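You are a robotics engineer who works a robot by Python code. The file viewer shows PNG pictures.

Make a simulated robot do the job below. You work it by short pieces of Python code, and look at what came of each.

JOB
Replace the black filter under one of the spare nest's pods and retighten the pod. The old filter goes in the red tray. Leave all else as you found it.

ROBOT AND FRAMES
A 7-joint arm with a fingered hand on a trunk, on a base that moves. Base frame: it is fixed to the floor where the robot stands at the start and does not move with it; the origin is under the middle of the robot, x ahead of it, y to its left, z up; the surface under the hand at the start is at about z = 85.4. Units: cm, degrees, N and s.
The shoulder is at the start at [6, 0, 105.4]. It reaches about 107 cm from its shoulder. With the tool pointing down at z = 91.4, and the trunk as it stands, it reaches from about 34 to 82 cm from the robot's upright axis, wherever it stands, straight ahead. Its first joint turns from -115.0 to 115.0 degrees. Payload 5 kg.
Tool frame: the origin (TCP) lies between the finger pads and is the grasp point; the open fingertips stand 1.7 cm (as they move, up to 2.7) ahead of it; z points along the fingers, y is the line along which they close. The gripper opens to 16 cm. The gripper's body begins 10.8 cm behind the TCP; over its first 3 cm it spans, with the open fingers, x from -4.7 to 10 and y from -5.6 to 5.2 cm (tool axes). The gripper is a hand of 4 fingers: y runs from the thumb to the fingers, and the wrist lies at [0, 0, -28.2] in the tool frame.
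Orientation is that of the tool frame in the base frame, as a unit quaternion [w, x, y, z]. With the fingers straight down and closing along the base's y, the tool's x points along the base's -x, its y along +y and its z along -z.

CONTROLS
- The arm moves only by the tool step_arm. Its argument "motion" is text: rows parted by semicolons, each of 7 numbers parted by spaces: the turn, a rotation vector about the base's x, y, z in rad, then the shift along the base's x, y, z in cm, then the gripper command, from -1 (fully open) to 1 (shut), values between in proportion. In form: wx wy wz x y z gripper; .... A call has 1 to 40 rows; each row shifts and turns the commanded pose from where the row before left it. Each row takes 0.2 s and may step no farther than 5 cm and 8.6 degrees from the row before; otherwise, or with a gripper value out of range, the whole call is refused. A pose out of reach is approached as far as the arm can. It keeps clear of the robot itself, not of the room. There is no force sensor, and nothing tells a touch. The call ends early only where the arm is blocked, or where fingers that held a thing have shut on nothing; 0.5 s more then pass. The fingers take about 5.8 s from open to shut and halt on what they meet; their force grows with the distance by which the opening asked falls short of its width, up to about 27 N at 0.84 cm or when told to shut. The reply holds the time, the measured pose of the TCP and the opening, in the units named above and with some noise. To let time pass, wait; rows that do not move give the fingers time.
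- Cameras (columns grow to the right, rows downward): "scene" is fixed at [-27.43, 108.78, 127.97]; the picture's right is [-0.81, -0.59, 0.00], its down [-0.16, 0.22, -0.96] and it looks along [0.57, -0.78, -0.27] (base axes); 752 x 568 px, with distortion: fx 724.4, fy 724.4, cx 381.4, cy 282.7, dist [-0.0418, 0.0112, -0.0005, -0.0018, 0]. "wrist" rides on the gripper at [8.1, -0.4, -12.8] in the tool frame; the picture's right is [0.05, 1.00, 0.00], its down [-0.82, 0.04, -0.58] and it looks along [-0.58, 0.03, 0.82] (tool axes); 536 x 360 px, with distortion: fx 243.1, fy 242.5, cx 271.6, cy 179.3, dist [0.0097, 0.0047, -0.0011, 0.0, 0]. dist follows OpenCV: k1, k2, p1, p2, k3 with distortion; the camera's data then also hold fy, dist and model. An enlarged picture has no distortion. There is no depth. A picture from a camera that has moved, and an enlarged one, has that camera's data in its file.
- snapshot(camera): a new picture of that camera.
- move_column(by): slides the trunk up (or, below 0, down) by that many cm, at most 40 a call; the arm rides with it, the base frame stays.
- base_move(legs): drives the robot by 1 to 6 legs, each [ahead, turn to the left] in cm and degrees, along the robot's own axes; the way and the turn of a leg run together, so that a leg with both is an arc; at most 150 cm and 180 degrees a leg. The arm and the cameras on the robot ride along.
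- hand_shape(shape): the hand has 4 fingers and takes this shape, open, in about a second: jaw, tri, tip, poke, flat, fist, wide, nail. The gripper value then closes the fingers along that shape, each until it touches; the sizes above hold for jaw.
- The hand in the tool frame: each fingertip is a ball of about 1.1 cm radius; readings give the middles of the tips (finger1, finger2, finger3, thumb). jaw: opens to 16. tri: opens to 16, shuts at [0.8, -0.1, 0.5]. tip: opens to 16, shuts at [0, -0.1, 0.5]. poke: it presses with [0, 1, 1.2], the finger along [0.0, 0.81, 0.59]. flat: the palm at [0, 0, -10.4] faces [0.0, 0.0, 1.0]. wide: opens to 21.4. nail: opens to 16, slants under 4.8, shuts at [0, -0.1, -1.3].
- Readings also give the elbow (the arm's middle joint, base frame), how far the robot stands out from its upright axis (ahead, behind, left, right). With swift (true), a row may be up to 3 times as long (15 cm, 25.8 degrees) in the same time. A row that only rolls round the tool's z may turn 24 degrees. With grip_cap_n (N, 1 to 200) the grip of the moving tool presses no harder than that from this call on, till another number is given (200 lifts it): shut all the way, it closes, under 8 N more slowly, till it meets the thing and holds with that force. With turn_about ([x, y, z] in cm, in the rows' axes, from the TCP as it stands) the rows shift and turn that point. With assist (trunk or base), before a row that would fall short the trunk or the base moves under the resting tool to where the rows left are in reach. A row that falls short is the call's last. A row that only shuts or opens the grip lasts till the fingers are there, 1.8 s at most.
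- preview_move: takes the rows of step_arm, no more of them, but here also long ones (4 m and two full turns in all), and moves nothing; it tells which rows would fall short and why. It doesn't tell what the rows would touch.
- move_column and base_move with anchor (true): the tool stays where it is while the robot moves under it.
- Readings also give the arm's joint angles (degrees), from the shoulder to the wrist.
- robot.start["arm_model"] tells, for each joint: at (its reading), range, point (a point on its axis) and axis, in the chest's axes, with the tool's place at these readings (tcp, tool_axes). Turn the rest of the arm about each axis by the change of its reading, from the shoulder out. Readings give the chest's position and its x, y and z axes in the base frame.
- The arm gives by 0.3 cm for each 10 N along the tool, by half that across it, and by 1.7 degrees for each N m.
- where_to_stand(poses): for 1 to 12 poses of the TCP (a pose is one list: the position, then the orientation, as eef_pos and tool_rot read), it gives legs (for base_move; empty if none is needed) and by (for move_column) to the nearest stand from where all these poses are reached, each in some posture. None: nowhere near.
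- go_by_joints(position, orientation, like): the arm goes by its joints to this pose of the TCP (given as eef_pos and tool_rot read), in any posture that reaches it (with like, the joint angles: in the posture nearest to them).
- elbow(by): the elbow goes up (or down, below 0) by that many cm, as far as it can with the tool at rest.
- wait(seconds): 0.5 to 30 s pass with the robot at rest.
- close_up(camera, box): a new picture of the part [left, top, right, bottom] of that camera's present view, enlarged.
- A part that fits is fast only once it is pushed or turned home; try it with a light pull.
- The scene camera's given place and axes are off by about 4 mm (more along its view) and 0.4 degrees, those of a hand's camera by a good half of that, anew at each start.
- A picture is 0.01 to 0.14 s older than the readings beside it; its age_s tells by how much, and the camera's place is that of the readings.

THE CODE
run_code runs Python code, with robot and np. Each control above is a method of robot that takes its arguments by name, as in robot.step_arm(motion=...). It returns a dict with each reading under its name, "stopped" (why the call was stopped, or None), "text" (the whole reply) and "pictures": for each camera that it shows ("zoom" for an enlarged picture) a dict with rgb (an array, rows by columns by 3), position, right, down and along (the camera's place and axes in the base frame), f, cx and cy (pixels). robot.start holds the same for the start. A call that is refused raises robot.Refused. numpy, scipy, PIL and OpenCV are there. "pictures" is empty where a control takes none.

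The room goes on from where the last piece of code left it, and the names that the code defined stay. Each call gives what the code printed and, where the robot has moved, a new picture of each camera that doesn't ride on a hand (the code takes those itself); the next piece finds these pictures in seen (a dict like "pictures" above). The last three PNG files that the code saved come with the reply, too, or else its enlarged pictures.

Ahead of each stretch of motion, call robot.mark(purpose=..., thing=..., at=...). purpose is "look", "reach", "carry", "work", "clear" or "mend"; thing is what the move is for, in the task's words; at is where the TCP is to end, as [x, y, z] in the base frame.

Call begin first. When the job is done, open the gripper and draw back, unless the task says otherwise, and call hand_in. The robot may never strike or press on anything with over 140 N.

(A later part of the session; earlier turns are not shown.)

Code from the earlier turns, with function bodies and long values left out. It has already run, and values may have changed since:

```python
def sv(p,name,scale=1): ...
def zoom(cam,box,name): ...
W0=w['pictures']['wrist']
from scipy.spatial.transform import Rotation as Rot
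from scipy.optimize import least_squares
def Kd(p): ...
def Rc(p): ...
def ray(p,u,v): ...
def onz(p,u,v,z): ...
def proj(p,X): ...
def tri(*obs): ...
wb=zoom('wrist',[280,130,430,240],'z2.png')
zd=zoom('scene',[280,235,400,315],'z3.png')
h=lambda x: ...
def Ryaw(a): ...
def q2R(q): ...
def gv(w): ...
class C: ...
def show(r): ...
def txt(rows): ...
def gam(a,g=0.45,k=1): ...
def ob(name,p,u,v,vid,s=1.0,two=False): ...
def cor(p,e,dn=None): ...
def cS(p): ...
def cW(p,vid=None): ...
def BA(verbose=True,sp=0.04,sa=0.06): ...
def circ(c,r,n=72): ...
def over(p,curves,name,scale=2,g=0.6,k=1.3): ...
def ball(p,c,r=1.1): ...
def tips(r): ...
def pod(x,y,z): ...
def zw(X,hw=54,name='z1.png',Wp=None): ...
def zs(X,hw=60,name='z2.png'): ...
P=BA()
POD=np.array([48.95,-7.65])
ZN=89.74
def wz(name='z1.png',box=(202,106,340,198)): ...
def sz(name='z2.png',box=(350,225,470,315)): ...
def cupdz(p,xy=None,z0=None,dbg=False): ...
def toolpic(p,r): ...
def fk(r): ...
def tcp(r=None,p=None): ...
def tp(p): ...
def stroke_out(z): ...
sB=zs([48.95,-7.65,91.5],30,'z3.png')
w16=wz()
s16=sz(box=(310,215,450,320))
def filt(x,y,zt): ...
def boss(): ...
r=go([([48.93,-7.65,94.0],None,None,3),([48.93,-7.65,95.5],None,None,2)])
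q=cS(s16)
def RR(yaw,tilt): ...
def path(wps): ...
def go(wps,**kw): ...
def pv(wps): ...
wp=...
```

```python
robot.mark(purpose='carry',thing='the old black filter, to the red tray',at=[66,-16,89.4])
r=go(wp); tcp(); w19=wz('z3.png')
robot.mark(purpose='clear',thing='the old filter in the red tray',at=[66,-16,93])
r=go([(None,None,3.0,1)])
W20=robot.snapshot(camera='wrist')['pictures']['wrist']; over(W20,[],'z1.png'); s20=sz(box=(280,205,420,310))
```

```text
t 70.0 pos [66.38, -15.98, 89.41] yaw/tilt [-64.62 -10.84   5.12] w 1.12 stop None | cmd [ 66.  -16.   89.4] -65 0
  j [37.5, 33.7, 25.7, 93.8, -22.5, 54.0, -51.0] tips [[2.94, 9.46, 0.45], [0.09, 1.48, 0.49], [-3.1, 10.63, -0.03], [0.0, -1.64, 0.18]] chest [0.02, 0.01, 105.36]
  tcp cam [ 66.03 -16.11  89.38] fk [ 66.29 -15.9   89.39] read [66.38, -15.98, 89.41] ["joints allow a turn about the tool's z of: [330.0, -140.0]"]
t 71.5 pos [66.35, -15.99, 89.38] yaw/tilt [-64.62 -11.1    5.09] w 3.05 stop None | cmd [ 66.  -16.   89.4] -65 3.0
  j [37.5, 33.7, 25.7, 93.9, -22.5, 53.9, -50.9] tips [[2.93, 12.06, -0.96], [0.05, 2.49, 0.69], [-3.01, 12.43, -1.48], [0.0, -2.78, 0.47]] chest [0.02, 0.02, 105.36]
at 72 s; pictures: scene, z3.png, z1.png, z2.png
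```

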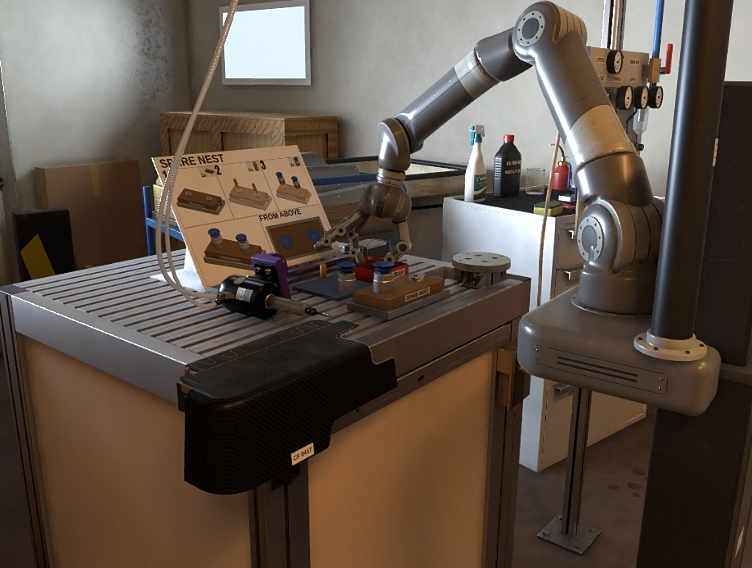

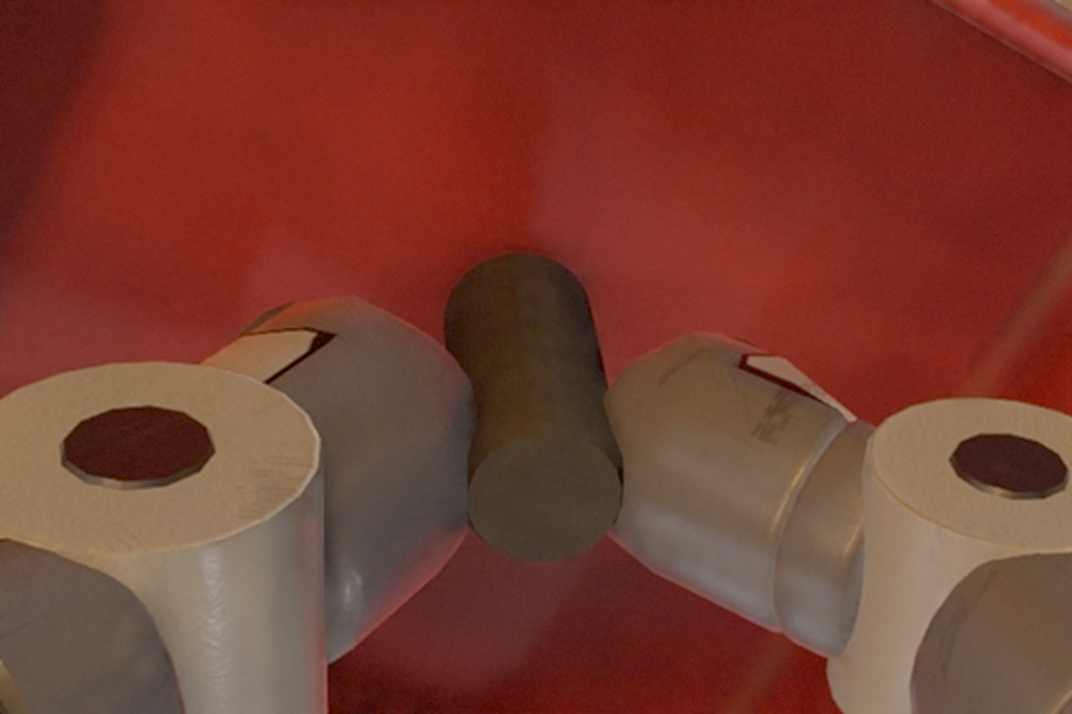

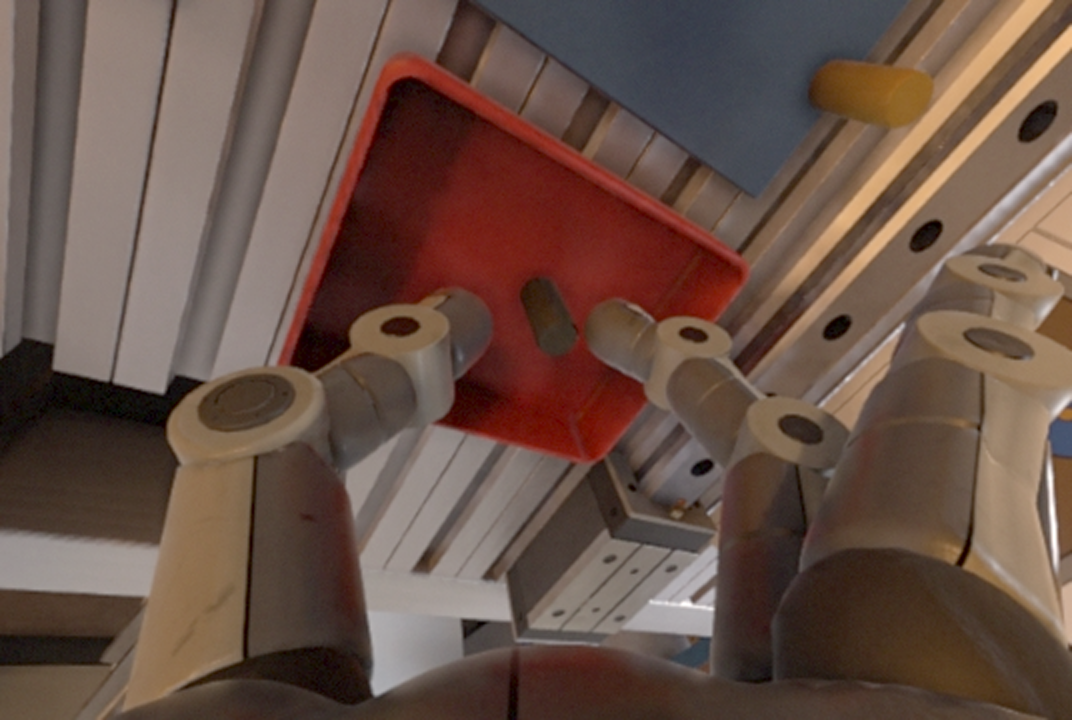

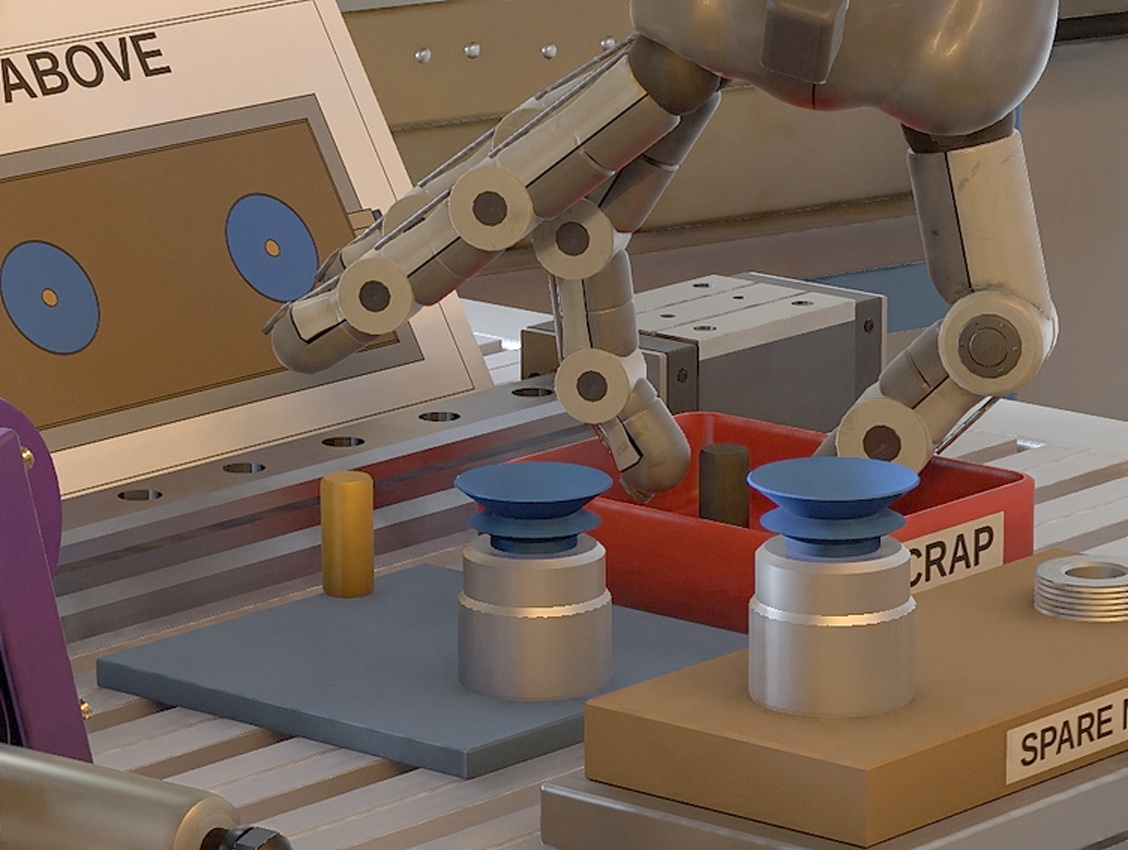

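```python
print(onz(cW(W20),h(910),h(98),89.96),P['ftop'])
FT=np.array([71.71,-5.80,89.96]); T=FT-RR(-55,4.5).apply([0,.13,-.12])-[0.08,-0.05,0]; print(T)
robot.mark(purpose='reach',thing='the new filter',at=T.tolist())
r=go([([65.7,-16.1,92.2],None,None,2),([66.8,-14.3,93.3],-63,None,1,11),(T+[-.7,-1.2,3.3],-56,None,4,5),(T+[-.12,-.1,2.2],-55,None,1,4.5),(T,-55,2.8,3)]); r21=r
tcp();w21=wz();s21=sz(box=(260,205,400,310))
over(cW(w21),filt(*FT)+[circ(FT-[0,0,3.1],.7,30)],'z3.png');
```

```text
[71.63 -5.72 89.96] [71.71 -5.8  89.96]
[71.53 -5.82 89.83]
t 74.2 pos [71.83, -5.69, 89.74] yaw/tilt [-55.1   -3.63   2.5 ] w 2.81 stop None | cmd [71.53 -5.82 89.83] -55 2.8
  j [22.3, 42.0, 25.3, 78.2, -35.6, 70.5, -50.1] tips [[3.03, 12.45, -1.36], [-0.01, 2.43, 0.62], [-2.98, 12.11, -1.2], [0.01, -2.59, 0.41]] chest [-0.04, 0.05, 105.38]
  tcp cam [71.71 -5.92 89.8 ] fk [71.72 -5.73 89.72] read [71.83, -5.69, 89.74] ["joints allow a turn about the tool's z of: [320.0, -130.0]"]
at 74 s; pictures: scene, z1.png, z2.png, z3.png
```

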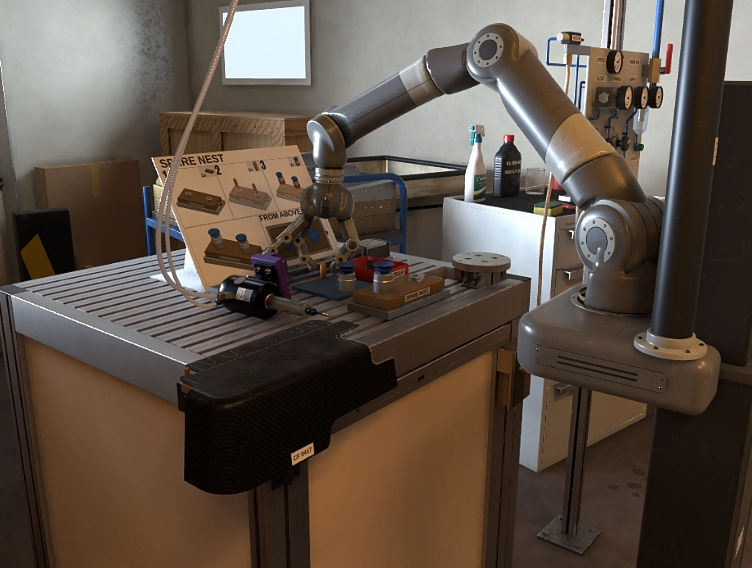

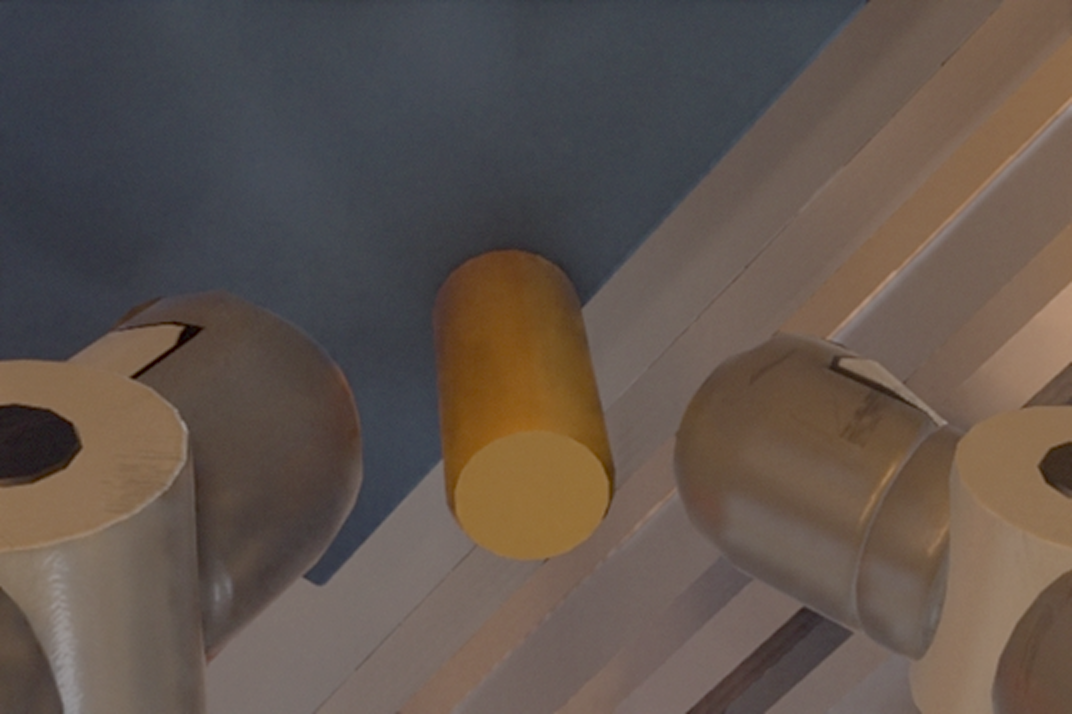

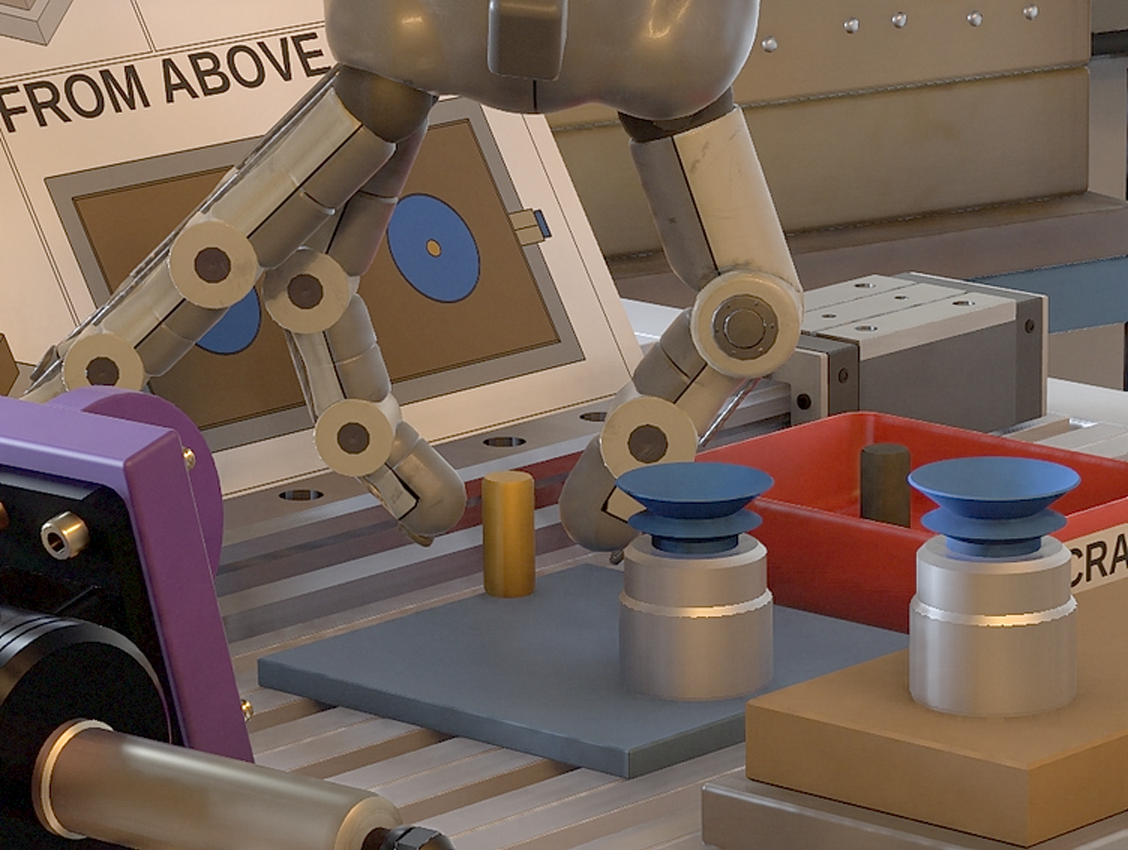

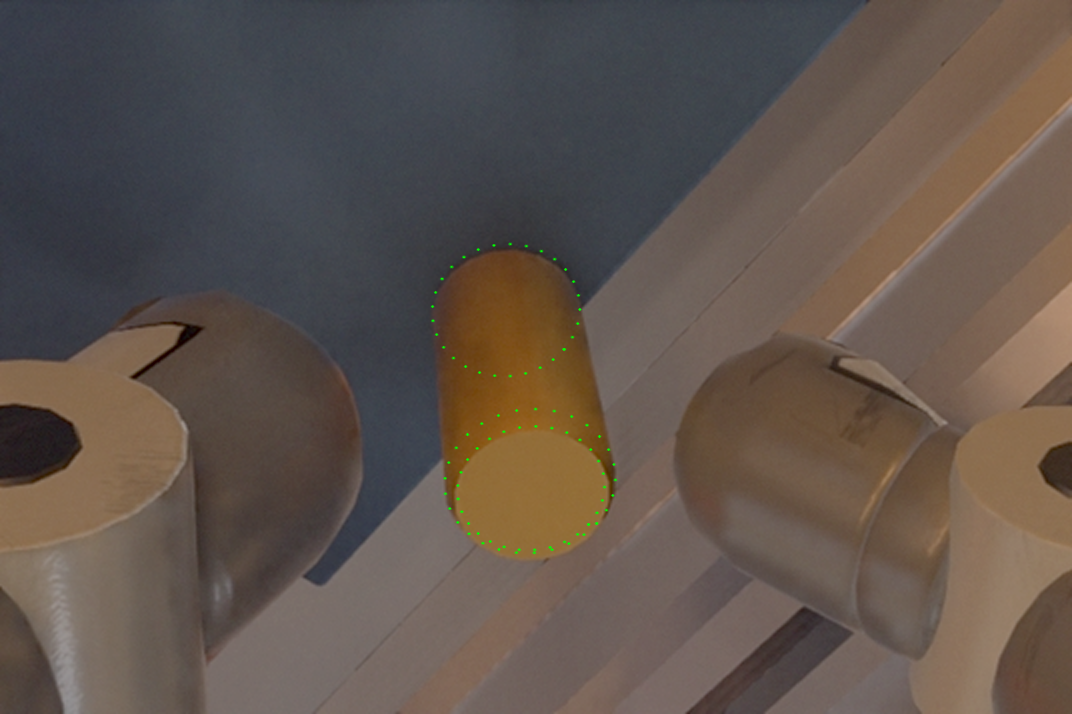

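```python
T2_=C.p-RR(-55,0).apply([0,.08,0])
r=go([(T2_,None,2.2,1),(None,None,0,1)],grip_cap_n=14); w22=wz('z3.png')
assert 0.8<r['grip_width']<1.5
S_=np.array([*POD,92.66])-RR(-55,4.5).apply([0,.13,-.14])-[0.12,-0.08,0]; print(S_)
robot.mark(purpose='carry',thing="the new filter, into the nest's socket",at=S_.tolist())
r=go([(C.p+[0,0,1.0],None,None,1),(C.p+[-.3,0,3.6],None,None,2),([68.5,-6.2,95.2],None,None,2),([53,-7.4,95.4],None,None,5),(S_+[.6,0,2.4],None,None,2),(S_+[0,0,1.55],None,None,2)]); r23=r
tcp();w23=wz();s23=zs([48.95,-7.65,91.5],30)
```

```text
t 75.9 pos [71.77, -5.88, 89.89] yaw/tilt [-55.1   -3.63   2.5 ] w 1.28 stop None | cmd [71.47 -5.86 89.83] -55 0
  j [22.4, 41.9, 25.3, 78.4, -35.5, 70.3, -50.1] tips [[2.94, 11.13, -0.44], [-0.01, 1.4, 0.54], [-2.99, 11.01, -0.29], [0.05, -1.7, 0.28]] chest [-0.04, 0.05, 105.38]
[48.73 -7.64 92.51]
t 79.1 pos [48.88, -7.66, 94.01] yaw/tilt [-54.9   -3.53   2.56] w 1.27 stop None | cmd [48.73 -7.64 94.06] -55 0
  j [39.0, 8.1, 28.4, 121.0, -16.1, 57.0, -60.5] tips [[2.98, 9.51, 0.31], [-0.01, 1.4, 0.54], [-3.03, 9.41, 0.46], [0.05, -1.7, 0.28]] chest [-0.05, 0.06, 105.38]
  tcp cam [48.71 -7.74 94.04] fk [48.84 -7.71 93.99] read [48.88, -7.66, 94.01] ["joints allow a turn about the tool's z of: [230.0, -140.0]"]
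at 79 s; pictures: scene, z3.png, z1.png, z2.png
```

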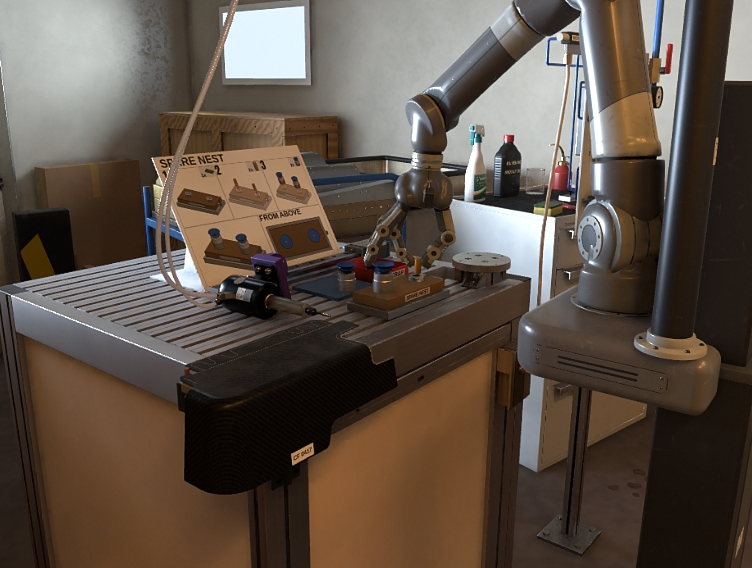

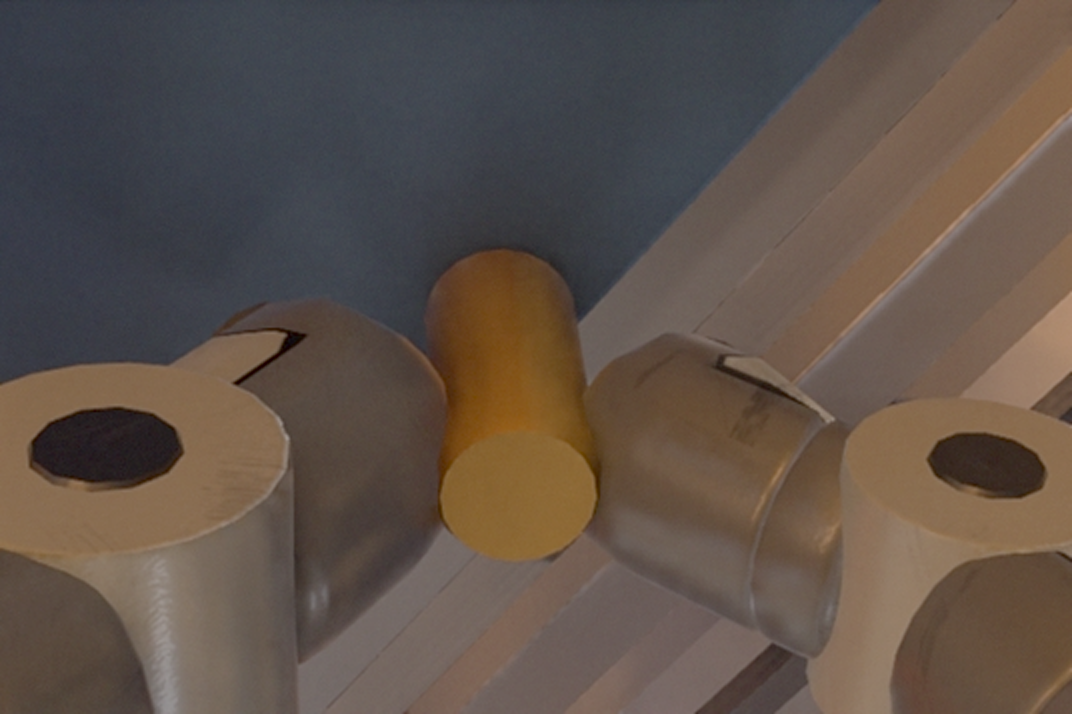

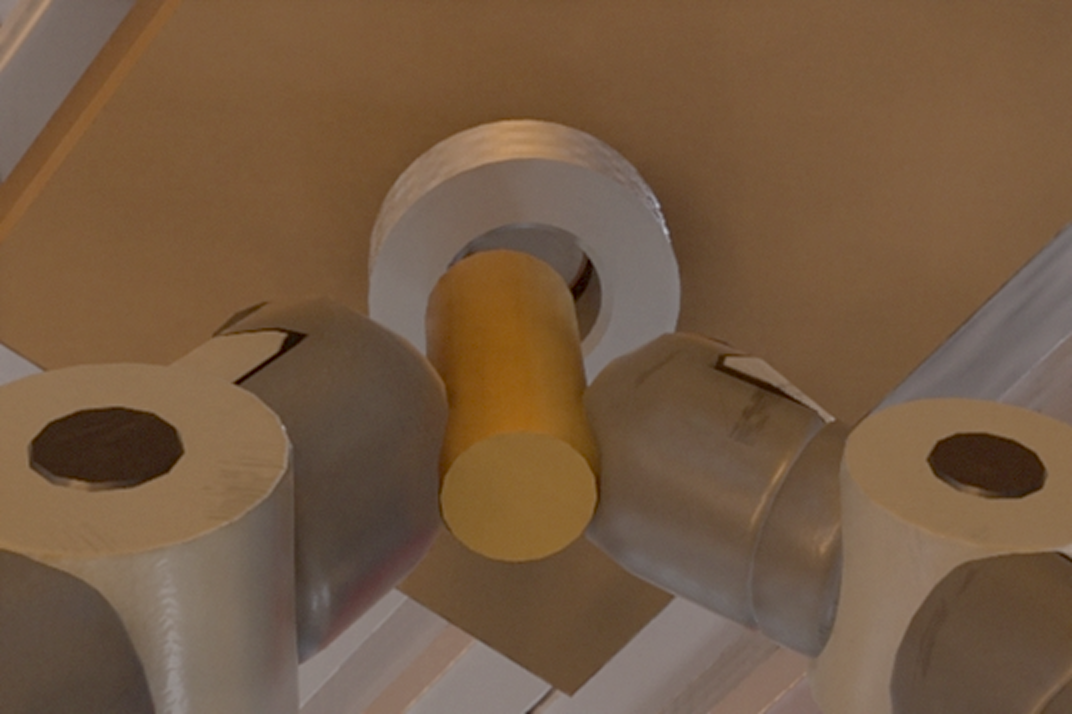

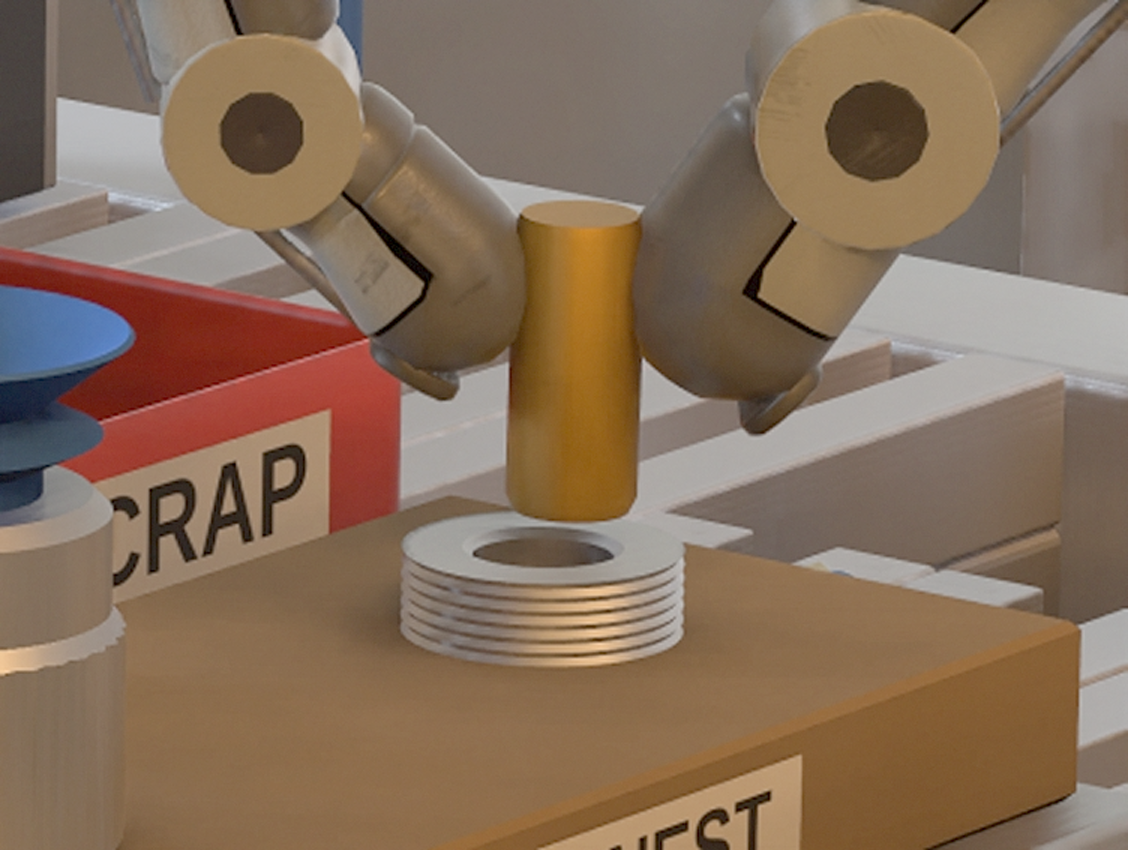

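```python
def ext(p,c,r,sc):
    uv=(proj(p,circ(c,r,360))+.5)*sc-.5; return np.array([(uv[:,0].min()+uv[:,0].max())/2,uv[:,1].min(),uv[:,1].max(),np.ptp(uv[:,0])])
qw=cW(w23);qs=cS(s23)
bw=least_squares(lambda c:np.r_[ext(qw,c,1.5,2)[:2]-[524.5,158],(proj(qs,c)[0]+.5)*1.5-.5-[543,550]],[*POD,90.64]).x
ft=tri((qw,h(518),h(497)),(qs,(580.5)/1.5-.5,214.5/1.5-.5))
fb=least_squares(lambda c:np.r_[ext(qw,c+[0,0,.15],.7,2)[:2]-[502,250],ext(qs,c,.6,1.5)[[0,2]]-[571,521]],[*POD,91]).x
print(bw,ft,fb,'bottom off',fb-bw,'top off',ft[0]-bw)
print('old filter top',tri((cW(w16),h(512),h(488)),(cS(sB),547.5/1.5-.5,365.5/1.5-.5)))
```

```text
[48.94 -7.66 90.65] (array([48.58, -7.7 , 94.36]), [0.03, 0.03]) [48.6  -7.66 91.19] bottom off [-0.34 -0.    0.53] top off [-0.36 -0.04  3.7 ]
old filter top (array([48.95, -7.67, 92.68]), [0.01, 0.01])
at 79 s; pictures: none, as the robot has not moved
```

```python
A=C.p+[0.34,0.01,-0.25]
robot.mark(purpose='work',thing='press the new filter home in its socket',at=(A+[0,0,-1.65]).tolist())
r=go([(A,None,None,2),(A+[0,0,-1.2],None,None,4),(A+[0,0,-1.65],None,None,3)]); r24=r
tcp();w24=wz();s24=zs([48.95,-7.65,91.5],30)
```

```text
t 81.3 pos [49.28, -7.69, 92.31] yaw/tilt [-54.9   -3.53   2.56] w 1.27 stop None | cmd [49.07 -7.63 92.16] -55 0
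  j [38.2, 10.2, 28.1, 121.5, -16.7, 54.1, -58.3] tips [[2.98, 9.51, 0.31], [-0.01, 1.4, 0.54], [-3.03, 9.41, 0.46], [0.05, -1.7, 0.28]] chest [-0.07, 0.06, 105.39]
  tcp cam [49.12 -7.66 92.32] fk [49.2  -7.69 92.32] read [49.28, -7.69, 92.31] ["joints allow a turn about the tool's z of: [240.0, -150.0]"]
at 81 s; pictures: scene, z1.png, z2.png
```

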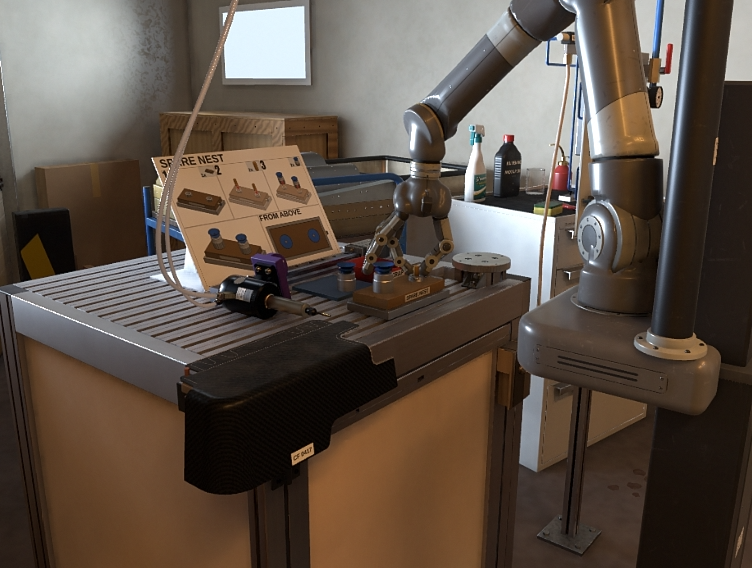

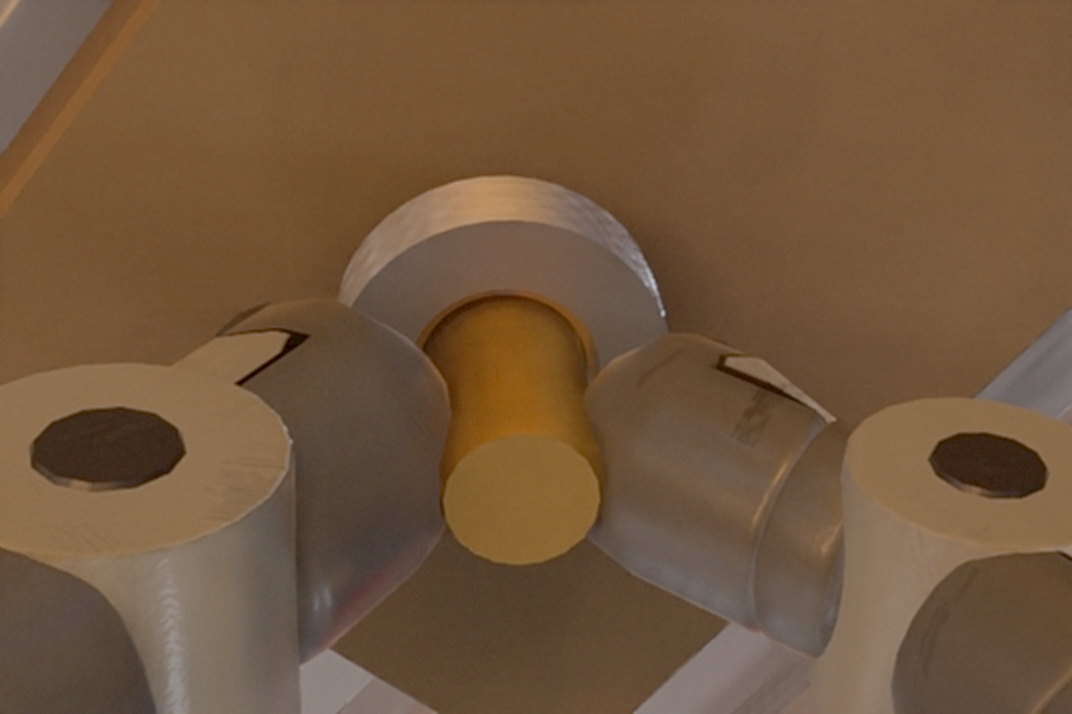

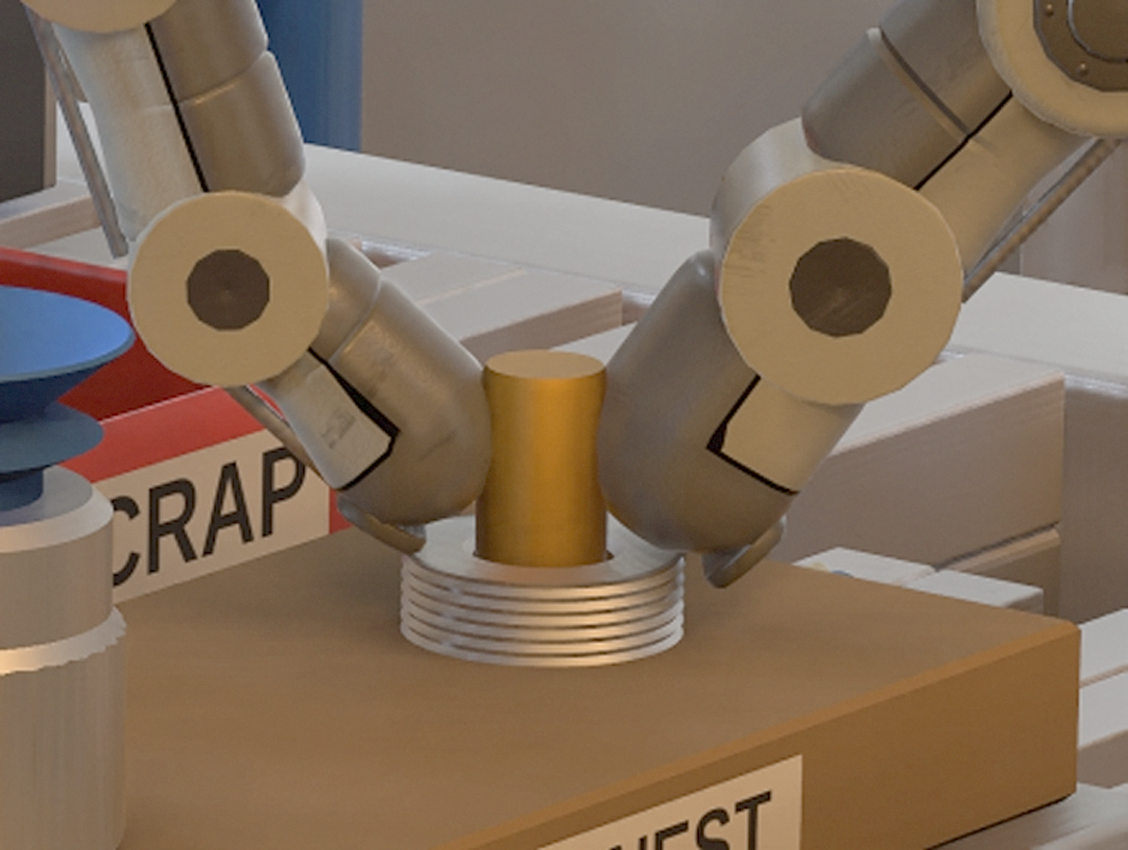

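```python
robot.mark(purpose='clear',thing='the new filter in its socket',at=[49.0,-7.65,95.2])
r=go([(None,None,3.0,1)]); s25=zs([48.95,-7.65,91.5],30,'z3.png'); C.p[2]=tcp()[2]
assert r['grip_width']>2.6
robot.mark(purpose='reach',thing='the pod on the mat',at=[62.3,-1.95,88.85])
r=go([([49.0,-7.63,94.6],None,3.6,2),([50.6,-6.9,95.8],-56,4.1,1,4),([60.3,-2.8,95.6],-61,5.6,4,0.8),([62.1,-2.05,94.3],-62,5.6,2,0.4),([62.2,-2.0,90.3],None,5.6,3),([62.2,-2.0,88.85],None,5.0,2)]); r26=r
tcp();w26=wz();s26=sz(box=(310,215,450,320))
```

```text
t 82.8 pos [49.28, -7.72, 92.07] yaw/tilt [-55.    -3.53   2.56] w 3.0 stop None | cmd [49.07 -7.63 92.16] -55 3.0
  j [38.1, 10.4, 28.1, 121.7, -16.6, 53.8, -58.2] tips [[2.98, 12.43, -1.52], [-0.05, 2.5, 0.62], [-3.03, 12.36, -1.36], [0.04, -2.83, 0.33]] chest [-0.05, 0.05, 105.38]
  tcp cam [49.03 -7.7  92.17] fk [49.14 -7.57 92.05] read [49.28, -7.72, 92.07] ["joints allow a turn about the tool's z of: [240.0, -150.0]"]
t 86.1 pos [62.44, -1.96, 88.86] yaw/tilt [-62.26  -0.18   0.29] w 4.62 stop None | cmd [62.2  -2.   88.85] -62 5.0
  j [22.4, 31.7, 26.7, 97.2, -33.8, 64.0, -34.8] tips [[3.05, 12.29, -1.26], [0.04, 3.34, 0.61], [-3.02, 12.44, -1.38], [-0.01, -3.47, 0.42]] chest [0.02, 0.07, 105.38]
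  tcp cam [62.21 -1.9  88.84] fk [62.49 -1.85 88.88] read [62.44, -1.96, 88.86] ["joints allow a turn about the tool's z of: [320.0, -150.0]"]
at 86 s; pictures: scene, z3.png, z1.png, z2.png
```

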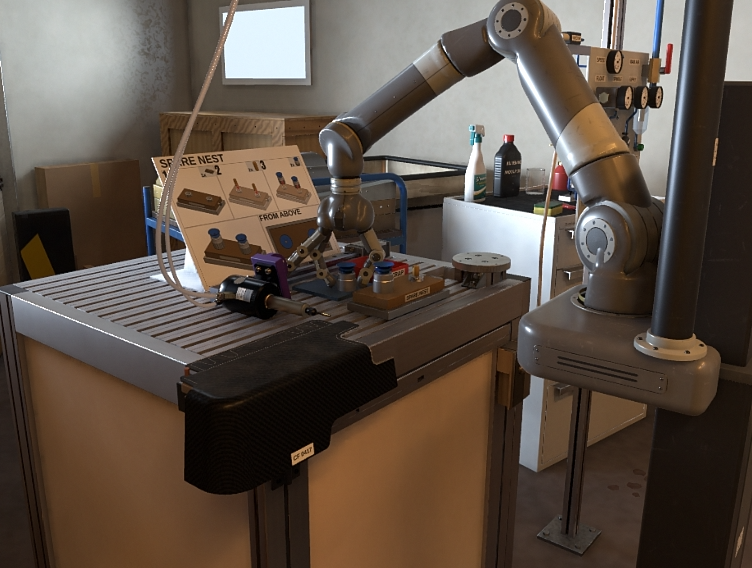

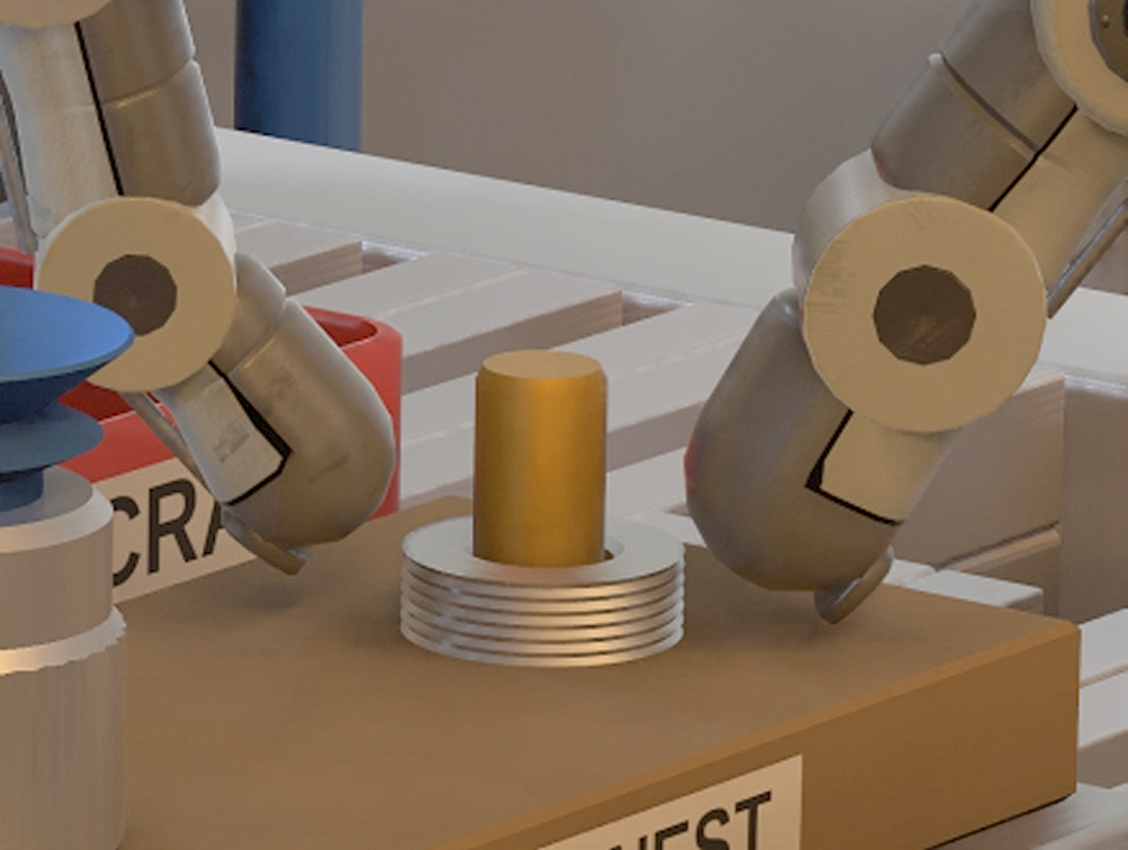

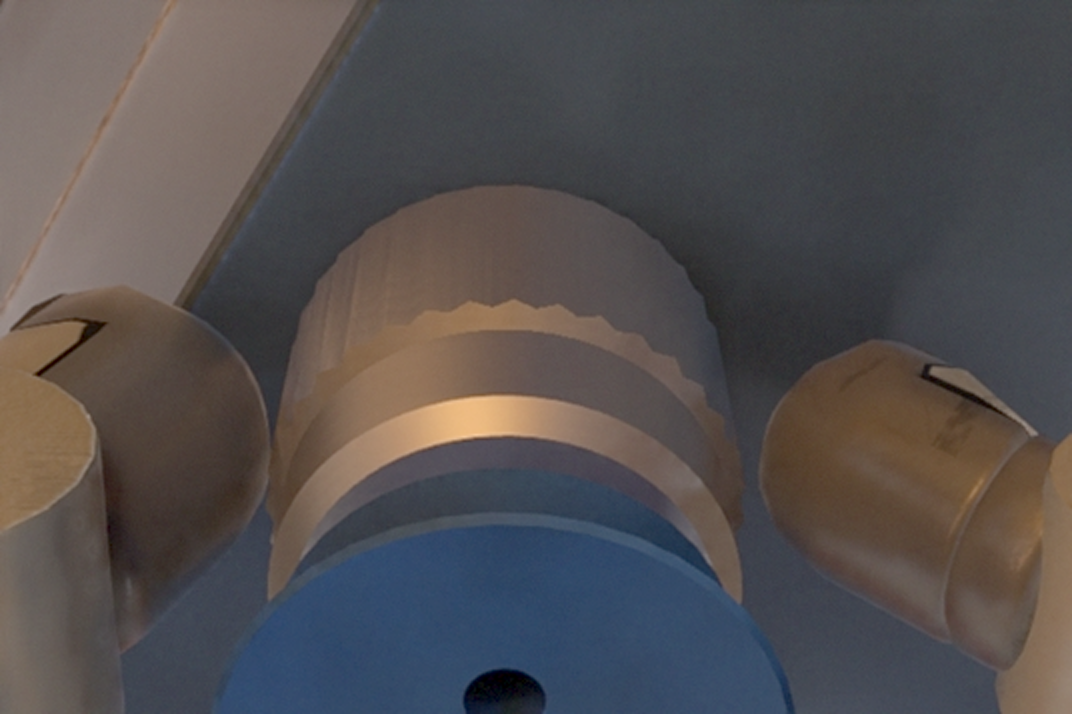

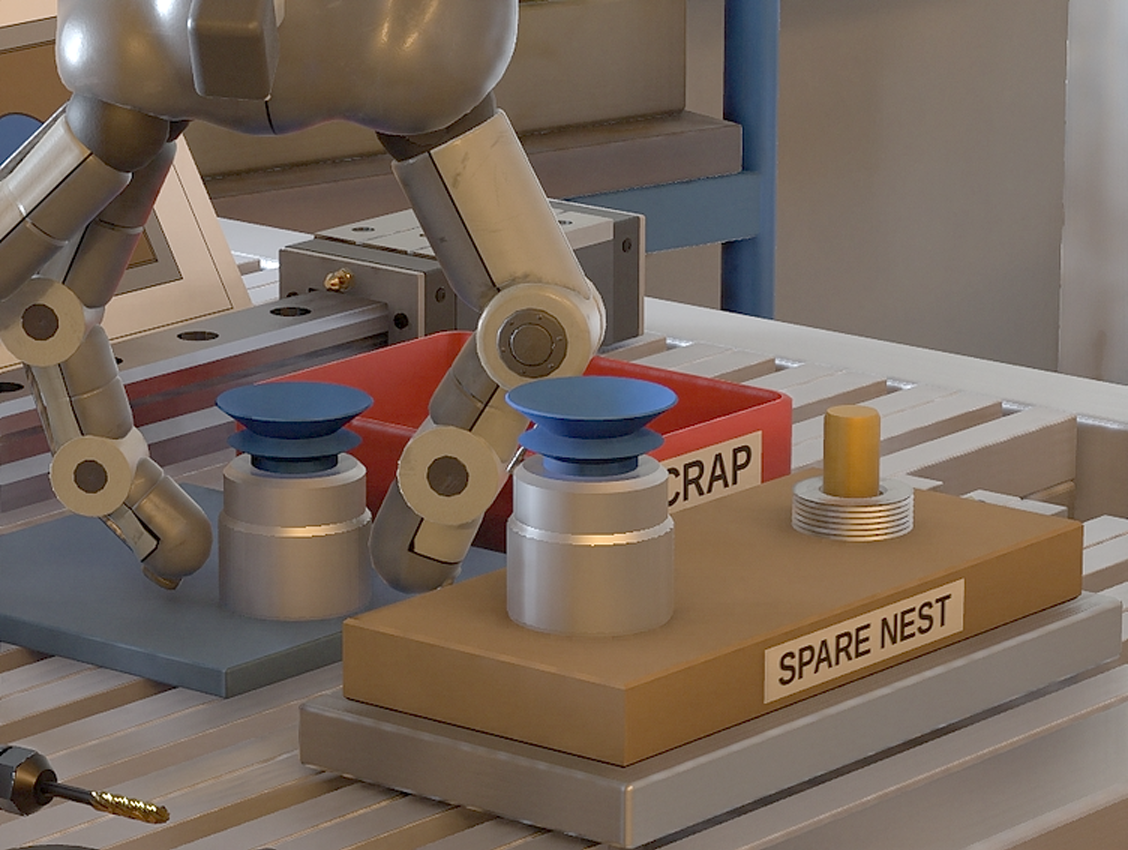

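```python
r=go([(C.p-RR(-62,0).apply([0,.1,0]),None,4.2,1),(None,None,2.4,1)],grip_cap_n=20); w27=wz('z3.png'); tcp()
assert 3.1<r['grip_width']<3.9
robot.mark(purpose='carry',thing='the pod, over the new filter onto its thread',at=[48.95,-7.65,92.25])
r=go([(C.p+[0,0,1.0],None,None,1),(C.p+[-.2,-.1,4.5],None,None,2),([59.5,-3.3,96.2],-60,None,2,0.2),([51.5,-6.7,96.5],-52,None,4,0),([49.3,-7.45,95.9],-48,None,2),([48.87,-7.62,95.2],-48,None,2)]); r28=r
tcp();w28=wz(box=(190,106,352,214));s28=zs([48.95,-7.65,94],44)
```

```text
t 87.2 pos [62.29, -2.02, 88.86] yaw/tilt [-61.85  -0.53   0.22] w 3.69 stop None | cmd [62.11 -2.05 88.85] -62 2.4
  j [22.6, 31.4, 26.8, 97.6, -33.8, 63.9, -35.1] tips [[3.0, 10.72, -0.09], [-0.04, 2.63, 0.53], [-3.04, 10.66, -0.08], [0.04, -3.02, 0.38]] chest [0.03, 0.08, 105.39]
  tcp cam [62.18 -2.16 88.95] fk [62.29 -1.92 88.95] read [62.29, -2.02, 88.86] ["joints allow a turn about the tool's z of: [320.0, -150.0]"]
t 90.3 pos [49.14, -7.63, 95.31] yaw/tilt [-48.41  -0.21  -0.09] w 3.66 stop None | cmd [48.87 -7.62 95.2 ] -48 2.4
  j [36.8, 9.1, 28.8, 117.5, -22.7, 63.7, -64.1] tips [[3.02, 9.42, 0.5], [-0.04, 2.63, 0.53], [-3.01, 9.38, 0.48], [0.04, -3.02, 0.38]] chest [0.03, 0.07, 105.38]
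  tcp cam [48.85 -7.77 95.3 ] fk [49.08 -7.63 95.31] read [49.14, -7.63, 95.31] ["joints allow a turn about the tool's z of: [240.0, -110.0]"]
at 90 s; pictures: scene, z3.png, z1.png, z2.png
```

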